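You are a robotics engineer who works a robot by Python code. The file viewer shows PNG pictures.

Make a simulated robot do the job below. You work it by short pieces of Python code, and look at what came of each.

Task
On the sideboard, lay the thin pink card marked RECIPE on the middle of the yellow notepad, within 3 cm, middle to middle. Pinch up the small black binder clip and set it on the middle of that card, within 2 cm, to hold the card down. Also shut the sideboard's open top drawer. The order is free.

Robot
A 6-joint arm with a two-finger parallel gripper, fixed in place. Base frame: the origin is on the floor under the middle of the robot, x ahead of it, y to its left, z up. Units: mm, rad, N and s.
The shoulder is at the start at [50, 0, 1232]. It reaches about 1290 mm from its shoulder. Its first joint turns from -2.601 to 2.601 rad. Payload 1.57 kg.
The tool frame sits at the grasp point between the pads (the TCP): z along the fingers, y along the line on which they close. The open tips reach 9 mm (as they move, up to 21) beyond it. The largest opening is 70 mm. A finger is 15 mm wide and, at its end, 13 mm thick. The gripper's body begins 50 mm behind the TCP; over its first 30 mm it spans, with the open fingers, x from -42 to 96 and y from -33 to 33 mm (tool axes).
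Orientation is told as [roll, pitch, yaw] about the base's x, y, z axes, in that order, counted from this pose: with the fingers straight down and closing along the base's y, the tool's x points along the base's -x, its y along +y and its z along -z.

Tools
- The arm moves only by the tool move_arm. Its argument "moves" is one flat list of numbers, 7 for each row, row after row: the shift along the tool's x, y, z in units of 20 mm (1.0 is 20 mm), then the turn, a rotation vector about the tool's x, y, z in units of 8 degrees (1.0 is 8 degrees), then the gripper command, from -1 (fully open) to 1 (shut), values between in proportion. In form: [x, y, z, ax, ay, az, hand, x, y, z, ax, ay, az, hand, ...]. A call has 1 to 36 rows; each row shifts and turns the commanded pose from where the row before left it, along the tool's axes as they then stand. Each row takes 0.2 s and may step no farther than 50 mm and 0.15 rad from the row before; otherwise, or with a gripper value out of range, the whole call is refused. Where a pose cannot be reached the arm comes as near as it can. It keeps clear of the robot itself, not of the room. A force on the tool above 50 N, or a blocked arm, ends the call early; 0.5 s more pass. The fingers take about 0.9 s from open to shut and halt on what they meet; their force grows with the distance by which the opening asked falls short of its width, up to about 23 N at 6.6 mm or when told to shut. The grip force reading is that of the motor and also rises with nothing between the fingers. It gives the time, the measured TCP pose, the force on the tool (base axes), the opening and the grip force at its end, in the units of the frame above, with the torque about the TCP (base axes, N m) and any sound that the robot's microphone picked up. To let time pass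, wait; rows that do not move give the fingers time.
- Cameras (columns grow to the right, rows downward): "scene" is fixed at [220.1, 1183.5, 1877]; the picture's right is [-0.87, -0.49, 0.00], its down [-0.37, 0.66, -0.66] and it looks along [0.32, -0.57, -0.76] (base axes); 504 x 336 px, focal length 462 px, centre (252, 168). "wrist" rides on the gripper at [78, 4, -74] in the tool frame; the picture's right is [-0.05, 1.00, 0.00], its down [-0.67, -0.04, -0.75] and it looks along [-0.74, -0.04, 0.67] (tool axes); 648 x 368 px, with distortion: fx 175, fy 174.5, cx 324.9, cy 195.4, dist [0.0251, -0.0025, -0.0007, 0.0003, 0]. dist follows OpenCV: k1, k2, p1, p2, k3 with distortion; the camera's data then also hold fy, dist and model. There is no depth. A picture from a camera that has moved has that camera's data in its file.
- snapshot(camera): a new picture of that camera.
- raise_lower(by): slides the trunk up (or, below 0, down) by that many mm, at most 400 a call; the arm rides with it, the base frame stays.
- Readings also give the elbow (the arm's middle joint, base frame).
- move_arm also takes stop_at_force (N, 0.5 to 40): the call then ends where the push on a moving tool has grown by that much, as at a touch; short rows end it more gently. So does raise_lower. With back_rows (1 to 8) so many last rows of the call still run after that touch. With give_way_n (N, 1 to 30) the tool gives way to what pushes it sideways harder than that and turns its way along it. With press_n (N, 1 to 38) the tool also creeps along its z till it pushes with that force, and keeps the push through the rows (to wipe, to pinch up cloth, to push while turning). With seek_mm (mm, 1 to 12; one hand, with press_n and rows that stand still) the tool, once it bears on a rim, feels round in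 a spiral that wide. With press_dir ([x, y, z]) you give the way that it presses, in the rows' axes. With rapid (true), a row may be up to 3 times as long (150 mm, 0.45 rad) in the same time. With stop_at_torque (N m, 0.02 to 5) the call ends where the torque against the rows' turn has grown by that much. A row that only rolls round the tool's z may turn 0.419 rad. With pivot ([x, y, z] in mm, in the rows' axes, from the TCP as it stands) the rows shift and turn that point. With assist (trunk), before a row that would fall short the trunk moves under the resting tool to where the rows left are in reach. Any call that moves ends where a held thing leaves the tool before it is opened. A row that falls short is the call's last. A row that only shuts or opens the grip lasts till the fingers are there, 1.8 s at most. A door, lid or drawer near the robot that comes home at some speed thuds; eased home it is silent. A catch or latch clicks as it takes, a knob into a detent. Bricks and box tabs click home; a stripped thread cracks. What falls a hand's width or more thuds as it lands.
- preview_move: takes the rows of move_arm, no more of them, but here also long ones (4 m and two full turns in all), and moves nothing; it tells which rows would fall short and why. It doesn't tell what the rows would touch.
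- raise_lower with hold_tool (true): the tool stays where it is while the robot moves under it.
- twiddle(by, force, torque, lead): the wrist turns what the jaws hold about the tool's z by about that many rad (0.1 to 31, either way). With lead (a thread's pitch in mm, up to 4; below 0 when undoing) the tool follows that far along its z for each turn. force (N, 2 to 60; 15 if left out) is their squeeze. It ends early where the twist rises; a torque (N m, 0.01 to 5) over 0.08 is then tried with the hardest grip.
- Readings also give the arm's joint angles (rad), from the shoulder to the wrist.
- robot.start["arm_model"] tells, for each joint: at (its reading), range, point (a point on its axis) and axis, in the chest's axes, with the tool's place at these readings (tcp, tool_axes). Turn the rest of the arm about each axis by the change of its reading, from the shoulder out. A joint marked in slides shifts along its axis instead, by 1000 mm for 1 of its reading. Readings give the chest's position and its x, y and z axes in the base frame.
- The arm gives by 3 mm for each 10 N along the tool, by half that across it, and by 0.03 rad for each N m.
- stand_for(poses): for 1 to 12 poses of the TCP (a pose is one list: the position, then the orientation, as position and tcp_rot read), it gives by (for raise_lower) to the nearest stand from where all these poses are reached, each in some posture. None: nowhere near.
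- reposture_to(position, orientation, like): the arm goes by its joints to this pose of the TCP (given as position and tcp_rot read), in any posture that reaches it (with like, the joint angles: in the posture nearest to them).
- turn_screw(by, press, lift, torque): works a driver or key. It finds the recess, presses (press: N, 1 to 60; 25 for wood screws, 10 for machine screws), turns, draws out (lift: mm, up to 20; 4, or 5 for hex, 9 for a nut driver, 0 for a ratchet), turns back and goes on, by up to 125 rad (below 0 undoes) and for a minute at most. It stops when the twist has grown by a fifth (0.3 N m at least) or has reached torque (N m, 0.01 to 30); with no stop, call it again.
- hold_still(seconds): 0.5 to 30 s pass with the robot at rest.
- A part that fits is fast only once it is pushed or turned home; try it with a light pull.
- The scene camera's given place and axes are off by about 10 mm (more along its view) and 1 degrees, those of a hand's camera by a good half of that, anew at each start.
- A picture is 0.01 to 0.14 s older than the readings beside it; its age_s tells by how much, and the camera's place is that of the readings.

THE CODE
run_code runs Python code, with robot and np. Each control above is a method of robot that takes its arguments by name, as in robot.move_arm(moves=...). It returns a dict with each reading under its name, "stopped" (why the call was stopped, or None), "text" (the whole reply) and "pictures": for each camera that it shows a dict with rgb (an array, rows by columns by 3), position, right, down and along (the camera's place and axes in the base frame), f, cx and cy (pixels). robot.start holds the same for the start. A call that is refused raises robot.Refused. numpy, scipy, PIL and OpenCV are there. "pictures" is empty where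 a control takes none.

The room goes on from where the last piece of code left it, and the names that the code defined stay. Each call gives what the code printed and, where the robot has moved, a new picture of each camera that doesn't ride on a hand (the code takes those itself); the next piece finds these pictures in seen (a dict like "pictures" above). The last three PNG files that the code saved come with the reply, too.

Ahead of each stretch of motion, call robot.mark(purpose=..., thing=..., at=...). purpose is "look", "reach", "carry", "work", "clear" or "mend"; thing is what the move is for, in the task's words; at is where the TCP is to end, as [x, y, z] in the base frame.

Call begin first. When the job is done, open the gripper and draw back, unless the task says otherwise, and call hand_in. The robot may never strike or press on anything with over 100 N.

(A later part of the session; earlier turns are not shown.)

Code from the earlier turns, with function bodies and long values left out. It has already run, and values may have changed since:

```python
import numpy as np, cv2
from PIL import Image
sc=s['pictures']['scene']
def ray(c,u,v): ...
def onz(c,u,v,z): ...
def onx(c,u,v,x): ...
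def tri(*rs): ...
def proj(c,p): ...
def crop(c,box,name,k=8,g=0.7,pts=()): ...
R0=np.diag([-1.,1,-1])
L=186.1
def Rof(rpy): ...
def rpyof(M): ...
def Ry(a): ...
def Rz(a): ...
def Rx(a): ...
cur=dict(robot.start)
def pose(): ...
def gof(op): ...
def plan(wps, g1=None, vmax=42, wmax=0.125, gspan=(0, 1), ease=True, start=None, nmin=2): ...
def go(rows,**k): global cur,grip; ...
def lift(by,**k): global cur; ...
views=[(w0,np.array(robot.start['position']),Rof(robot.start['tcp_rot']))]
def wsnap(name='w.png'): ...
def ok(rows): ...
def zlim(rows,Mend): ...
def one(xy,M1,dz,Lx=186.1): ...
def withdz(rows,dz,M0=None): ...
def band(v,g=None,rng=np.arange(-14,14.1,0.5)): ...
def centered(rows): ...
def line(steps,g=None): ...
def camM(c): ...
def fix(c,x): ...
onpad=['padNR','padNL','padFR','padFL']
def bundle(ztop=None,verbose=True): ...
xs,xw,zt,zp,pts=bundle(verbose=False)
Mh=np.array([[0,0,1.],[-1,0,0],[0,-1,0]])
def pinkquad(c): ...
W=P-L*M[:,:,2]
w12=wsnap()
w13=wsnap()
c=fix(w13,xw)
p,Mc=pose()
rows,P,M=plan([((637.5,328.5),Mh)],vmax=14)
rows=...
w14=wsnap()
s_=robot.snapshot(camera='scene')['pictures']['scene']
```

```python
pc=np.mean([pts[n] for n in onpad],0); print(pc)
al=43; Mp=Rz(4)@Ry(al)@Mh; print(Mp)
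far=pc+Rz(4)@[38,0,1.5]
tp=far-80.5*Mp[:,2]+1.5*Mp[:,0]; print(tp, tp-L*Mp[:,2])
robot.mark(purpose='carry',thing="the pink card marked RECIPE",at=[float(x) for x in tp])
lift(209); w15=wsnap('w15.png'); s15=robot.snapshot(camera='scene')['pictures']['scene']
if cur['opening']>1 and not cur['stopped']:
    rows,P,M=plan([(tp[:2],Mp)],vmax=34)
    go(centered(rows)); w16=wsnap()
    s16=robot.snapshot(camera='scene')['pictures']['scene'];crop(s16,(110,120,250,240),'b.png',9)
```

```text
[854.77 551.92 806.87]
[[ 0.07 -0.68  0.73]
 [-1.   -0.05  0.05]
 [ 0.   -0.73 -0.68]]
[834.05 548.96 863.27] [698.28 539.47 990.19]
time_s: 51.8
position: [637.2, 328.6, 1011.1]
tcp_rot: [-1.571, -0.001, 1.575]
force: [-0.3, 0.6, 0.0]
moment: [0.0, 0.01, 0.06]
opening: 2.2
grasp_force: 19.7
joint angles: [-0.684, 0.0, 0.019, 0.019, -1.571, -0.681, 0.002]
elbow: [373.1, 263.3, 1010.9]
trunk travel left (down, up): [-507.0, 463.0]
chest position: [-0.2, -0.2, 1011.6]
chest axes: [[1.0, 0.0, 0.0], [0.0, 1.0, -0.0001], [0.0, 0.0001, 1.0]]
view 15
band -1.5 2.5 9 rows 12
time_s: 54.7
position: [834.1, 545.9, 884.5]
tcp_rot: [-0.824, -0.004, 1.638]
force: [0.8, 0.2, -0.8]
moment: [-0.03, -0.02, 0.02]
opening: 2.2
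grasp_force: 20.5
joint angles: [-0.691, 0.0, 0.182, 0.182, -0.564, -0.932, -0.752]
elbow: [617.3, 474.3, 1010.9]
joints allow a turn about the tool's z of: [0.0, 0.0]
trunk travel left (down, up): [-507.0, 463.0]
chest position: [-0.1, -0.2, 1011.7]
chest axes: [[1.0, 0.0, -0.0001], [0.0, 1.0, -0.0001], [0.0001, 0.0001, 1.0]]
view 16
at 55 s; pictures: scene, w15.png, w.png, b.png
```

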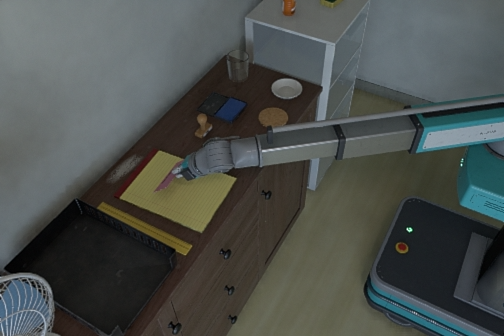

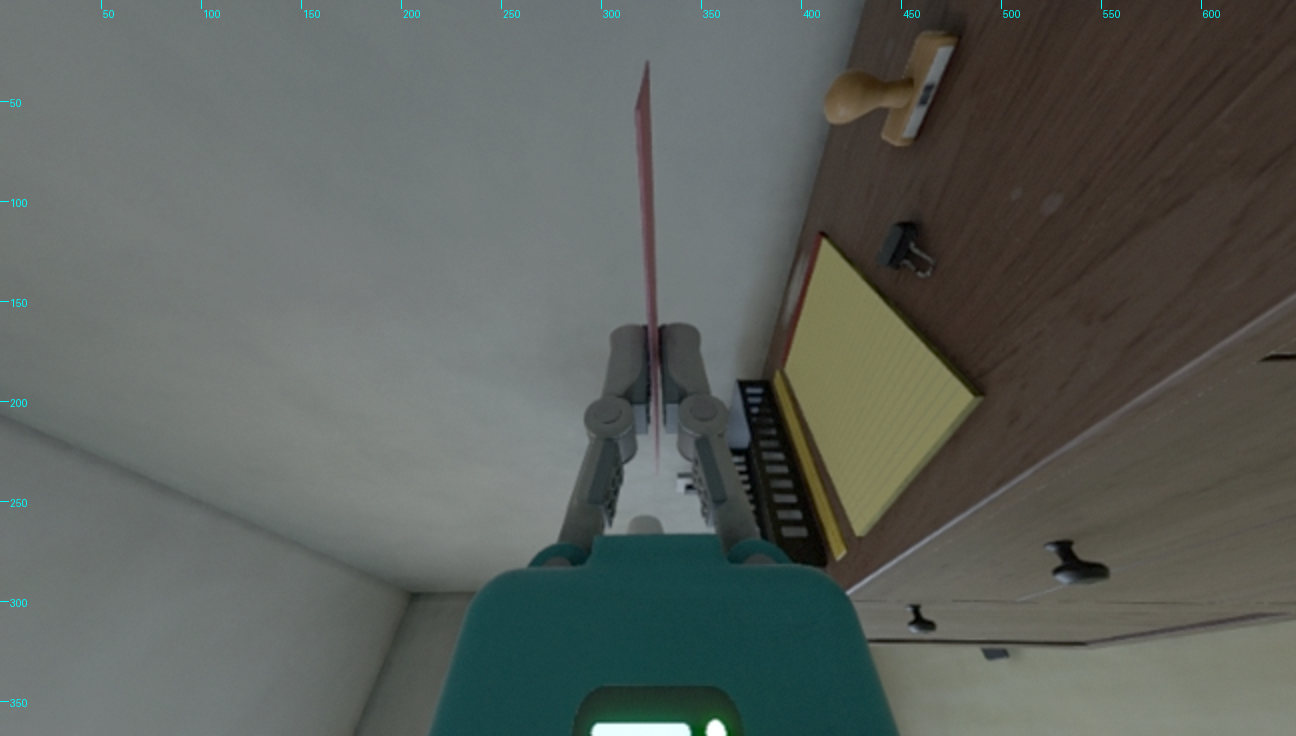

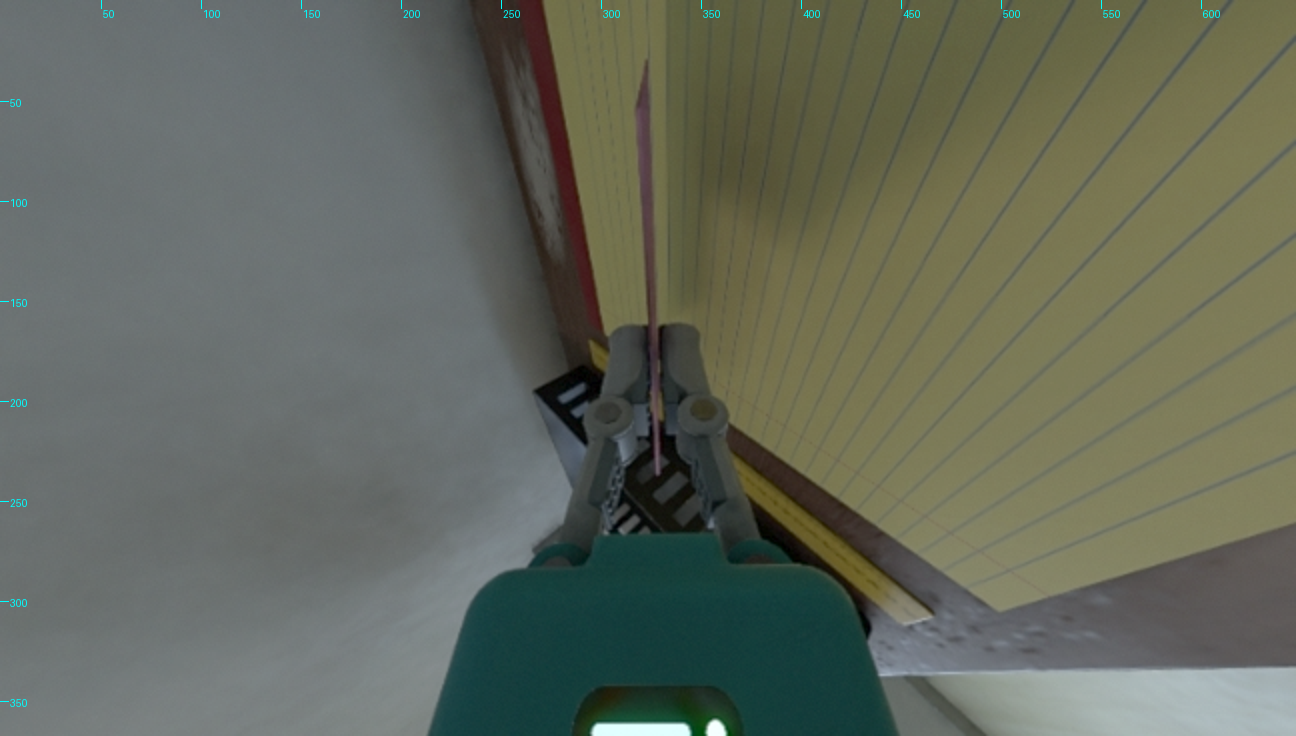

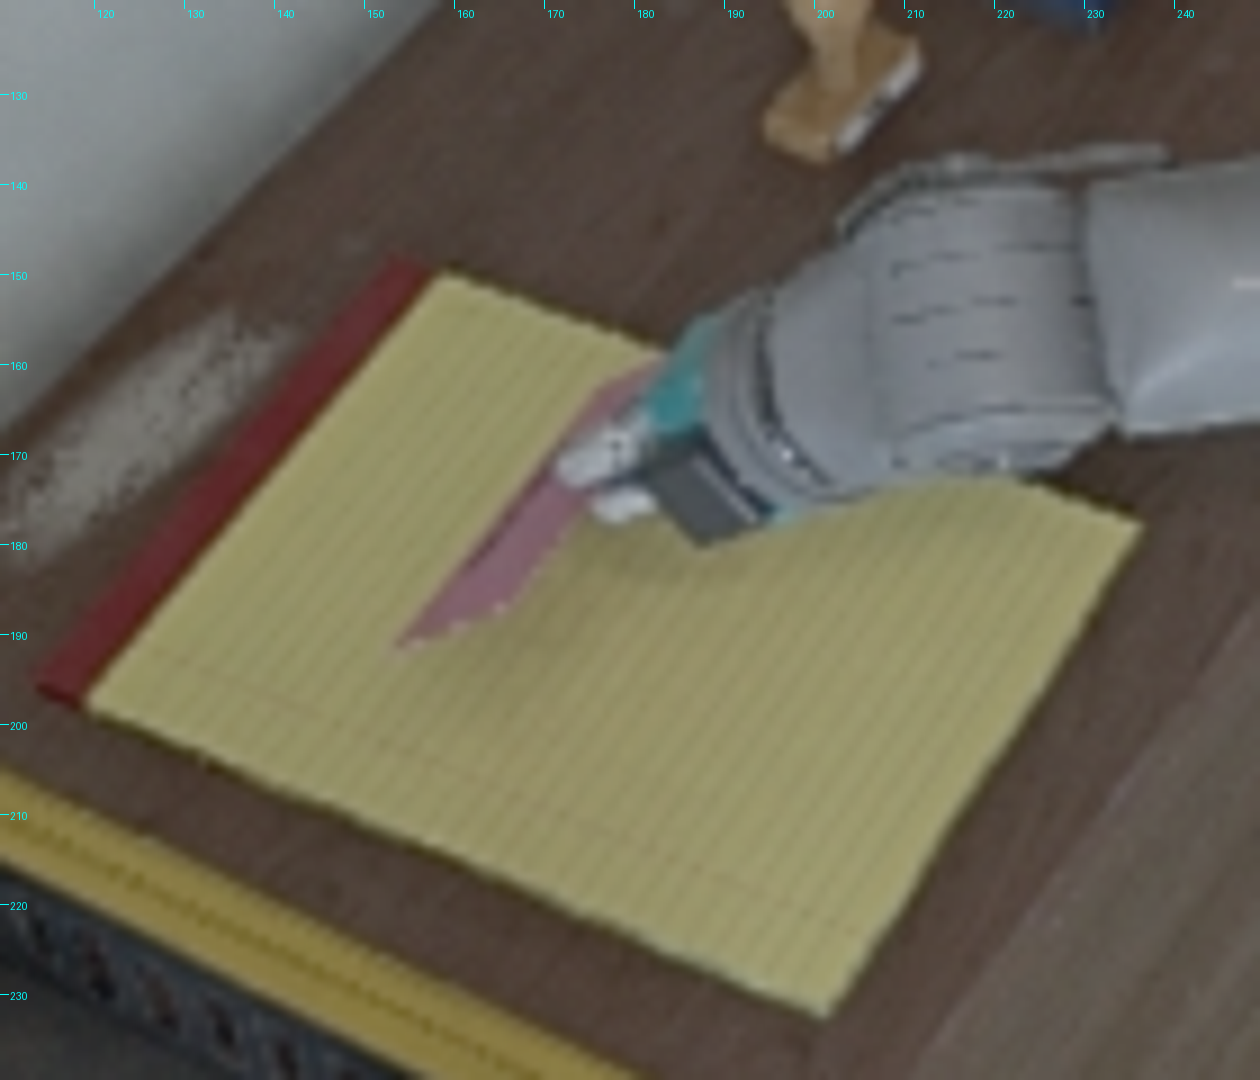

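```python
robot.mark(purpose='carry',thing="the pink card marked RECIPE",at=[834,547,864])
lift(-20.5,stop_at_force=4)
rows=[]
for op in(6,12,20,28,36,44,52,61,70): rows+=[0,0,0,0,0,0,gof(op)]
robot.mark(purpose='clear',thing="the pink card marked RECIPE",at=[834,547,864])
go(rows); w17=wsnap()
s17=robot.snapshot(camera='scene')['pictures']['scene'];crop(s17,(110,120,250,240),'b.png',9)
```

```text
time_s: 56.5
position: [834.5, 546.4, 866.3]
tcp_rot: [-0.826, -0.004, 1.638]
force: [-0.1, -0.1, -0.5]
moment: [-0.01, 0.03, 0.01]
opening: 2.2
grasp_force: 20.7
joint angles: [-0.691, 0.0, 0.182, 0.182, -0.564, -0.932, -0.752]
elbow: [620.8, 472.8, 990.7]
trunk travel left (down, up): [-487.0, 483.0]
chest position: [0.2, -1.3, 991.9]
chest axes: [[1.0, 0.0, -0.0001], [0.0, 1.0, 0.0], [0.0001, 0.0, 1.0]]
time_s: 59.9
position: [835.5, 546.8, 864.8]
tcp_rot: [-0.821, -0.003, 1.637]
force: [-0.6, 0.1, -0.1]
mean force: [-0.07, 0.1, -0.21]
moment: [-0.01, -0.01, 0.0]
opening: 69.3
grasp_force: 0.0
joint angles: [-0.691, 0.0, 0.182, 0.182, -0.559, -0.935, -0.756]
elbow: [620.8, 472.8, 990.7]
joints allow a turn about the tool's z of: [3.665, -2.269]
trunk travel left (down, up): [-487.0, 483.0]
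chest position: [0.2, -1.2, 991.9]
chest axes: [[1.0, 0.0, -0.0001], [0.0, 1.0, -0.0001], [0.0001, 0.0001, 1.0]]
view 17
at 60 s; pictures: scene, w.png, b.png
```

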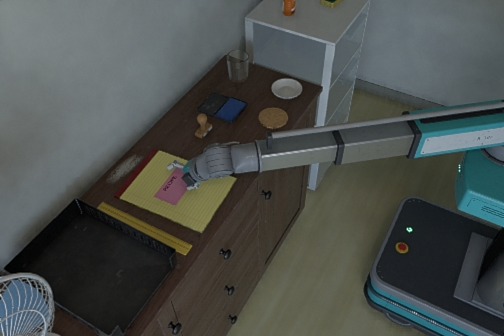

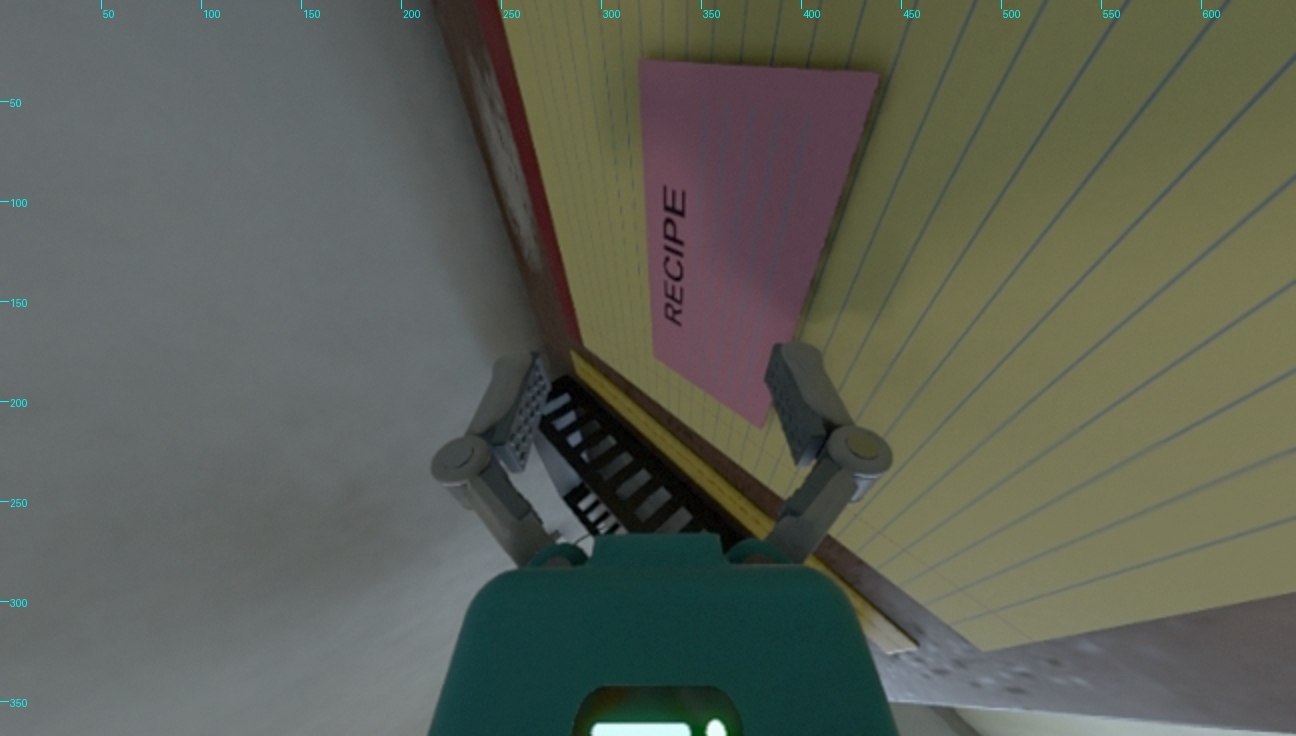

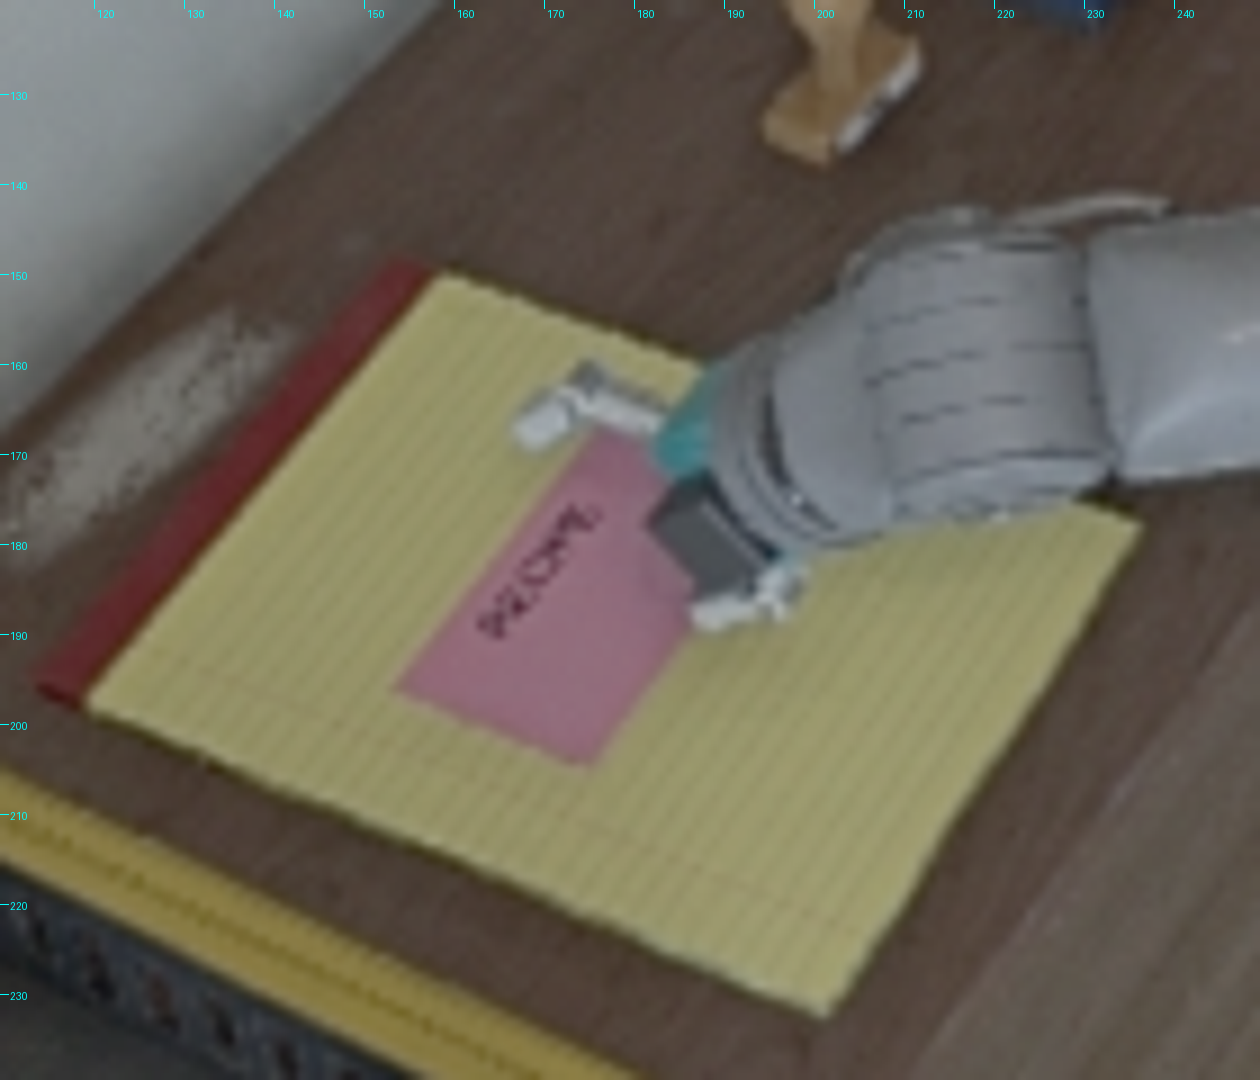

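```python
c=fix(w17,xw); q=np.array([onz(c,*p,zp+1.5) for p in[(319,29.5),(439,36),(380.7,214),(326.7,177.5)]]);print(q,q.mean(0),[np.linalg.norm(q[i]-q[i-1]) for i in range(4)])
S=fix(sc,xs);print(tri(ray(c,380.7,214),ray(S,175,205)),tri(ray(c,326.7,177.5),ray(S,153,196)))
ims=[]
for v,ctr in((6,(425,188)),(7,(445,230)),(12,(447,112)),(15,(452,125))):
    crop(views[v][0],(ctr[0]-28,ctr[1]-26,ctr[0]+28,ctr[1]+26),'t.png',12,g=0.5); ims.append(np.array(Image.open('t.png')))
import os; os.remove('t.png')
Image.fromarray(np.vstack([np.hstack(ims[:2]),np.hstack(ims[2:])])).save('a.png')
```

```text
[[900.58 486.9  808.37]
 [824.83 481.85 808.37]
 [816.25 608.39 808.37]
 [891.98 613.63 808.37]] [858.41 547.69 808.37] [np.float64(127.02201882102902), np.float64(75.9196464575318), np.float64(126.82708520380103), np.float64(75.90461828278242)]
(array([816.13, 609.06, 807.73]), [0.3, 0.3]) (array([891.52, 613.86, 807.9 ]), [0.7, 0.7])
at 60 s; pictures: a.png
```

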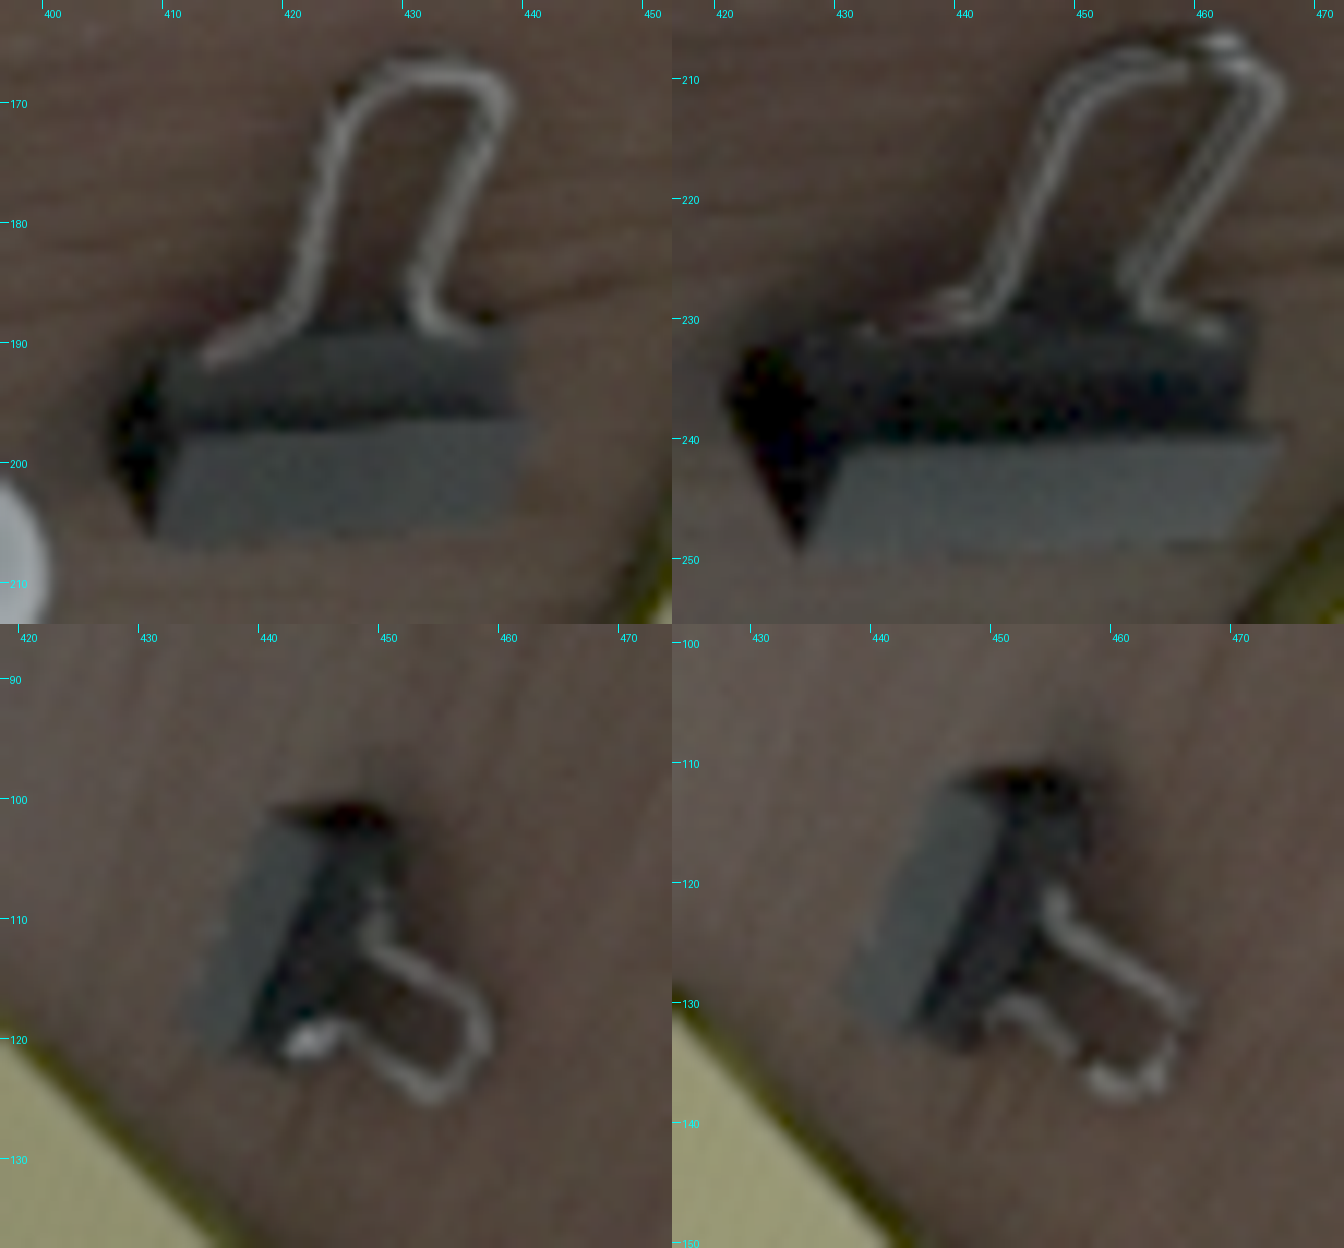

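```python
C={v:fix(views[v][0],xw) for v in(6,7,12,15)}
cl={'topNR':{6:(411.5,197.7),7:(430.7,241),12:(445.5,103.5),15:(451,114)},
'topNL':{6:(441,196),7:(467.5,239.7),12:(438.5,121),15:(443.5,133)},
'topFR':{6:(409,207),7:(427,250),12:(440.5,101),15:(446.3,111.7)},
'topFL':{6:(438,205.5),7:(462,248.7),12:(433.8,119),15:(437.5,131)},
'lipR':{6:(410,190.5),7:(427,231),12:(451.8,103),15:(458,113)},
'lipL':{6:(439,188.5),7:(465,229.5)},
'loop':{6:(433,167.5),7:(458.5,208.3),12:(457,123),15:(464.7,134.5)}}
for n,o in cl.items(): print(n,tri(*[ray(C[v],*uv) for v,uv in o.items()]))
for z in(812,814,816):print(z,[onz(C[6],*cl[n][6],z) for n in('topNR','topNL','topFR','topFL')],onz(S,204,153,z))
print(onz(S,214.8,160.2,803))
```

```text
topNR (array([843.66, 381.24, 817.67]), [1.8, 2.2, 1.5, 2.7])
topNL (array([839.76, 409.59, 819.28]), [1.3, 1.6, 1.2, 1.3])
topFR (array([859.65, 382.92, 817.96]), [1.2, 1.2, 1.7, 0.9])
topFL (array([859.75, 415.1 , 817.51]), [0.7, 0.7, 0.9, 0.5])
lipR (array([838.42, 379.13, 811.03]), [2.6, 2.8, 1.5, 3.7])
lipL (array([841.17, 414.77, 806.87]), [0.1, 0.1])
loop (array([811.03, 398.18, 805.88]), [1.1, 1.5, 1.9, 2.1])
812 [array([847.99, 384.96, 812.  ]), array([848.61, 417.29, 812.  ]), array([865.6 , 386.24, 812.  ]), array([866.3 , 420.12, 812.  ])] [853.99 401.51 812.  ]
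814 [array([845.6 , 383.75, 814.  ]), array([846.2 , 415.61, 814.  ]), array([862.95, 385.01, 814.  ]), array([863.64, 418.39, 814.  ])] [852.8  402.99 814.  ]
816 [array([843.2 , 382.54, 816.  ]), array([843.79, 413.92, 816.  ]), array([860.29, 383.78, 816.  ]), array([860.97, 416.66, 816.  ])] [851.62 404.47 816.  ]
[812.85 403.99 803.  ]
at 60 s; pictures: none, as the robot has not moved
```

```python
cardc=q.mean(0)
robot.mark(purpose='clear',thing="the pink card marked RECIPE",at=[835,547,915])
lift(50)
robot.mark(purpose='reach',thing="the small black binder clip",at=[854,400.5,822])
rows,P,M=plan([((854,401),Rz(-0.5)@R0)],g1=gof(48),gspan=(0.1,0.7))
go(centered(rows)); w18=wsnap()
crop(w18,(260,90,400,230),'a.png',8,g=0.5)
```

```text
time_s: 61.1
position: [835.3, 546.4, 915.8]
tcp_rot: [-0.821, -0.003, 1.637]
force: [0.5, 0.4, -0.6]
moment: [-0.02, 0.02, -0.01]
opening: 69.3
grasp_force: 0.1
joint angles: [-0.691, 0.0, 0.182, 0.182, -0.559, -0.935, -0.756]
elbow: [621.0, 472.4, 1038.8]
trunk travel left (down, up): [-537.0, 433.0]
chest position: [0.7, 0.0, 1042.5]
chest axes: [[1.0, 0.0, -0.0001], [0.0, 1.0, -0.0001], [0.0001, 0.0001, 1.0]]
band -2.5 0.5 7 rows 17
time_s: 65.0
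position: [851.3, 400.8, 854.8]
tcp_rot: [-0.006, -0.004, -0.008]
force: [-0.3, -0.7, 0.9]
moment: [-0.03, 0.0, -0.01]
opening: 49.8
grasp_force: 0.1
joint angles: [-0.466, 0.0, 0.208, 0.208, -0.005, -1.569, 0.473]
elbow: [761.5, 358.7, 1043.6]
joints allow a turn about the tool's z of: [2.443, -3.491]
trunk travel left (down, up): [-537.0, 433.0]
chest position: [0.7, -0.1, 1042.9]
chest axes: [[1.0, 0.0, -0.0001], [0.0, 1.0, 0.0], [0.0001, 0.0, 1.0]]
view 18
at 65 s; pictures: scene, w.png, a.png
```

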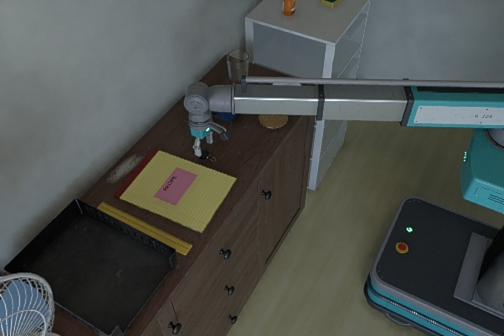

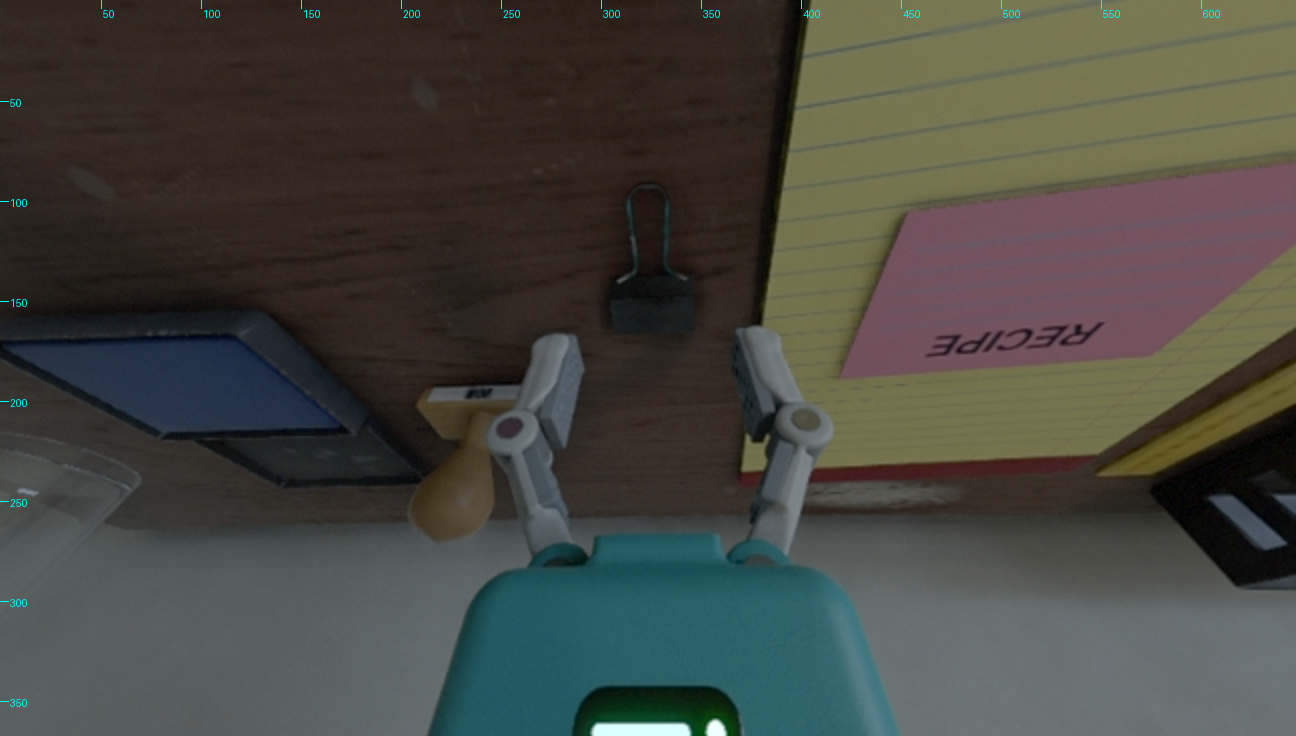

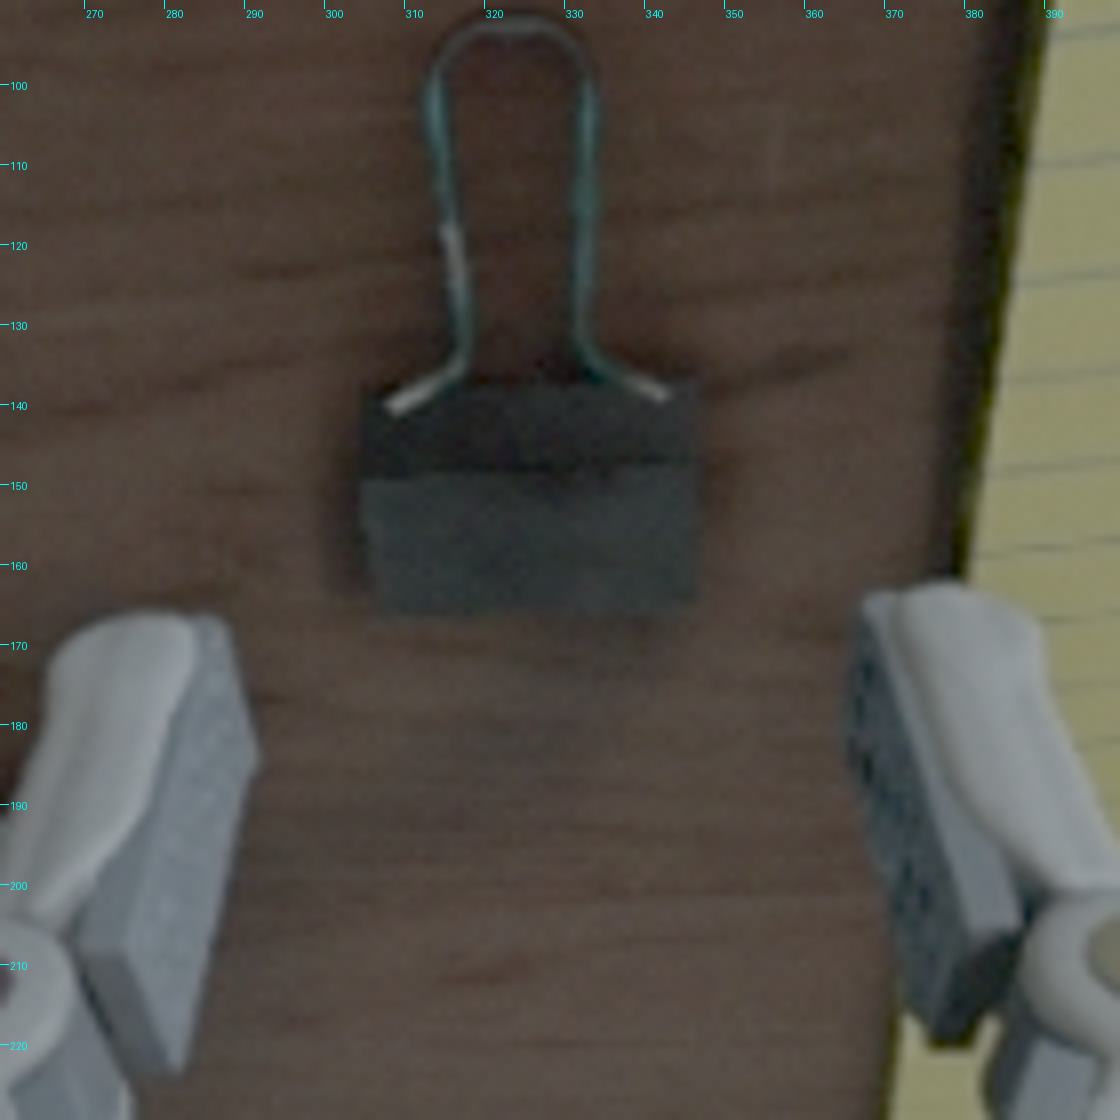

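```python
C[18]=fix(w18,xw)
for n,uv in {'topNR':(304.3,149.5),'topNL':(347,147),'topFR':(306.5,167),'topFL':(346.5,165.3),'lipR':(305,139),'lipL':(346.5,137),'loop':(323.3,92.7)}.items():
    cl[n][18]=uv; print(n,tri(*[ray(C[v],*u) for v,u in cl[n].items()]), onz(C[18],*uv,815 if n[:3]=='top' else 805))
print(pose()[0], w18['position'])
print('pad edge',onz(C[18],380,160,zt))
```

```text
topNR (array([849.07, 384.08, 813.92]), [2.3, 1.5, 1.9, 2.9, 1.2]) [847.52 385.32 815.  ]
topNL (array([848.51, 415.45, 813.41]), [1.5, 1.2, 2.3, 2.1, 1.7]) [846.91 416.85 815.  ]
topFR (array([863.42, 384.66, 815.66]), [1.6, 0.9, 1.8, 0.9, 0.3]) [863.93 384.82 815.  ]
topFL (array([862.9 , 416.95, 815.66]), [1.0, 0.4, 1.1, 0.4, 0.3]) [863.72 417.18 815.  ]
lipR (array([846.4 , 383.47, 804.98]), [2.8, 1.6, 2.4, 4.3, 2.3]) [844.76 385.41 805.  ]
lipL (array([844.58, 417.15, 804.57]), [0.6, 0.4, 0.3]) [844.62 417.14 805.  ]
loop (array([814.46, 400.6 , 802.94]), [1.7, 1.0, 1.7, 2.4, 0.6]) [813.61 401.29 805.  ]
[851.3 400.8 854.8] [772.6 405.8 930.1]
pad edge [870.8  447.89 800.44]
at 65 s; pictures: none, as the robot has not moved
```

```python
robot.mark(purpose='reach',thing="the small black binder clip",at=[852,401,823])
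lift(-33.3,stop_at_force=5)
if not cur['stopped']:
    rows=[]
    for op in(42,35,27,27): rows+=[0,0,0,0,0,0,gof(op)]
    go(rows)
w19=wsnap(); crop(w19,(260,100,400,240),'a.png',7,g=0.5)
zc_grasp=cur['chest position'][2]
```

```text
time_s: 67.5
position: [853.0, 401.7, 822.4]
tcp_rot: [-0.006, -0.004, -0.008]
force: [-0.1, 0.4, 0.7]
moment: [0.01, -0.02, 0.01]
opening: 49.8
grasp_force: 0.2
joint angles: [-0.464, 0.0, 0.208, 0.208, -0.005, -1.569, 0.473]
elbow: [761.9, 358.9, 1009.9]
trunk travel left (down, up): [-503.0, 467.0]
chest position: [0.7, 0.6, 1008.2]
chest axes: [[1.0, 0.0, -0.0001], [0.0, 1.0, 0.0], [0.0001, 0.0, 1.0]]
time_s: 69.7
position: [852.5, 401.4, 822.4]
tcp_rot: [-0.006, -0.004, -0.008]
force: [-0.3, -0.2, 1.2]
mean force: [-0.14, -0.06, 0.22]
moment: [-0.01, 0.0, 0.02]
opening: 32.2
grasp_force: 13.8
joint angles: [-0.464, 0.0, 0.208, 0.208, -0.005, -1.571, 0.473]
elbow: [761.9, 358.4, 1008.6]
joints allow a turn about the tool's z of: [2.443, -3.491]
trunk travel left (down, up): [-503.0, 467.0]
chest position: [0.7, 0.6, 1008.2]
chest axes: [[1.0, 0.0, -0.0001], [0.0, 1.0, 0.0], [0.0001, 0.0, 1.0]]
view 19
at 70 s; pictures: scene, w.png, a.png
```

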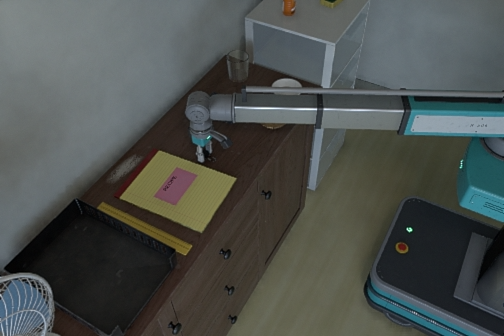

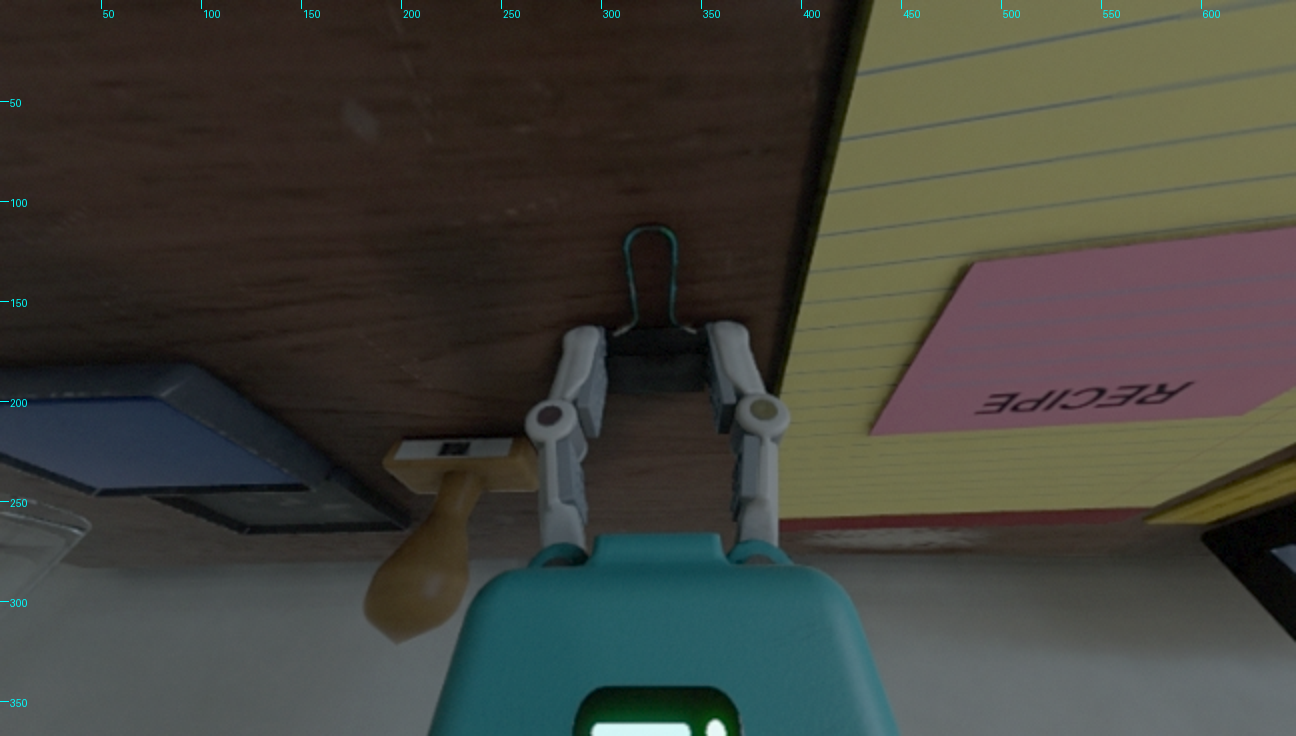

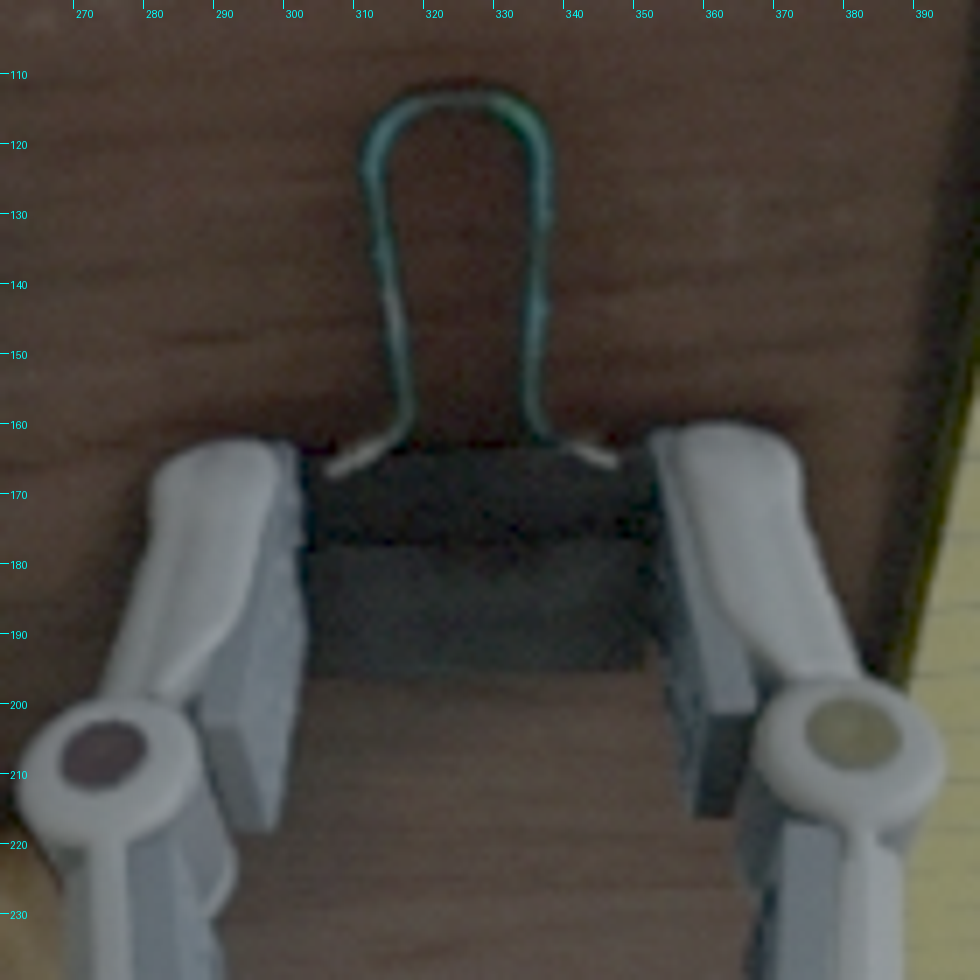

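```python
tc=cardc[:2]+np.array([5,0.5])
robot.mark(purpose='carry',thing="the small black binder clip",at=[float(tc[0]),float(tc[1]),830.5])
lift(35)
rows,P,M=plan([(tc,Rz(4)@R0)],vmax=32)
go(centered(rows)); w20=wsnap()
c=fix(w20,xw); qq=pinkquad(w20); q2=np.array([onz(c,*p,zp+1.5) for p in qq]);print(qq,q2,q2.mean(0))
```

```text
time_s: 70.8
position: [851.6, 402.8, 857.3]
tcp_rot: [-0.006, -0.004, -0.008]
force: [0.6, -0.1, -0.2]
moment: [-0.02, -0.02, 0.01]
opening: 32.2
grasp_force: 14.0
joint angles: [-0.466, 0.0, 0.208, 0.208, -0.005, -1.571, 0.473]
elbow: [762.2, 357.9, 1045.1]
trunk travel left (down, up): [-538.0, 432.0]
chest position: [0.2, 0.5, 1043.2]
chest axes: [[1.0, 0.0, -0.0002], [0.0, 1.0, -0.0001], [0.0002, 0.0001, 1.0]]
band -1.5 1.5 7 rows 7
time_s: 72.6
position: [864.2, 548.2, 857.6]
tcp_rot: [0.002, 0.001, 0.065]
force: [-0.1, 0.2, -0.3]
moment: [-0.02, 0.01, -0.02]
opening: 32.2
grasp_force: 13.6
joint angles: [-0.592, 0.0, 0.251, 0.251, 0.0, -1.571, 0.527]
elbow: [779.9, 490.0, 1043.4]
joints allow a turn about the tool's z of: [2.443, -3.491]
trunk travel left (down, up): [-538.0, 432.0]
chest position: [0.2, 0.5, 1043.2]
chest axes: [[1.0, 0.0, -0.0002], [0.0, 1.0, -0.0001], [0.0002, 0.0001, 1.0]]
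view 20
[[433.  78.]
 [397. 175.]
 [260. 179.]
 [221.  89.]] [[817.34 609.93 808.37]
 [891.78 613.76 808.37]
 [899.41 488.39 808.37]
 [825.69 483.73 808.37]] [858.56 548.95 808.37]
at 73 s; pictures: scene, w.png
```

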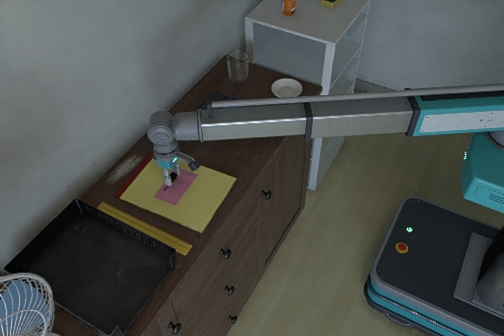

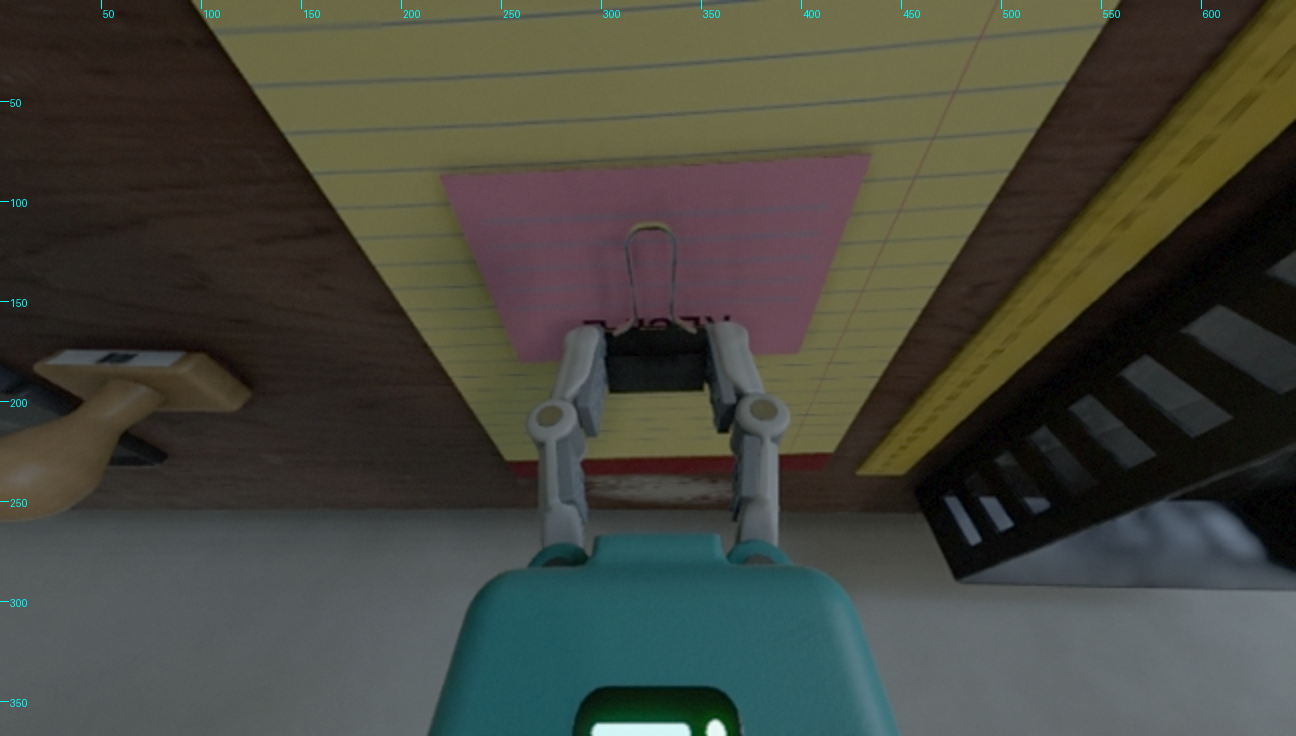

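```python
robot.mark(purpose='carry',thing="the small black binder clip",at=[864,548,830])
lift(-27.7,stop_at_force=3); w21=wsnap()
crop(w21,(190,80,470,240),'a.png',5,g=0.6)
```

```text
time_s: 74.8
position: [865.4, 546.8, 831.7]
tcp_rot: [0.002, 0.0, 0.067]
force: [0.3, 1.0, 2.9]
moment: [0.02, 0.0, 0.0]
opening: 32.2
grasp_force: 13.4
joint angles: [-0.592, 0.0, 0.25, 0.25, 0.002, -1.569, 0.525]
elbow: [781.1, 489.3, 1018.2]
trunk travel left (down, up): [-514.0, 456.0]
chest position: [0.7, -0.4, 1017.9]
chest axes: [[1.0, 0.0, 0.0], [0.0, 1.0, 0.0], [0.0, 0.0, 1.0]]
stopped: the force on the tool changed by as much as was asked; the commanded pose is now the measured one
view 21
at 75 s; pictures: scene, w.png, a.png
```

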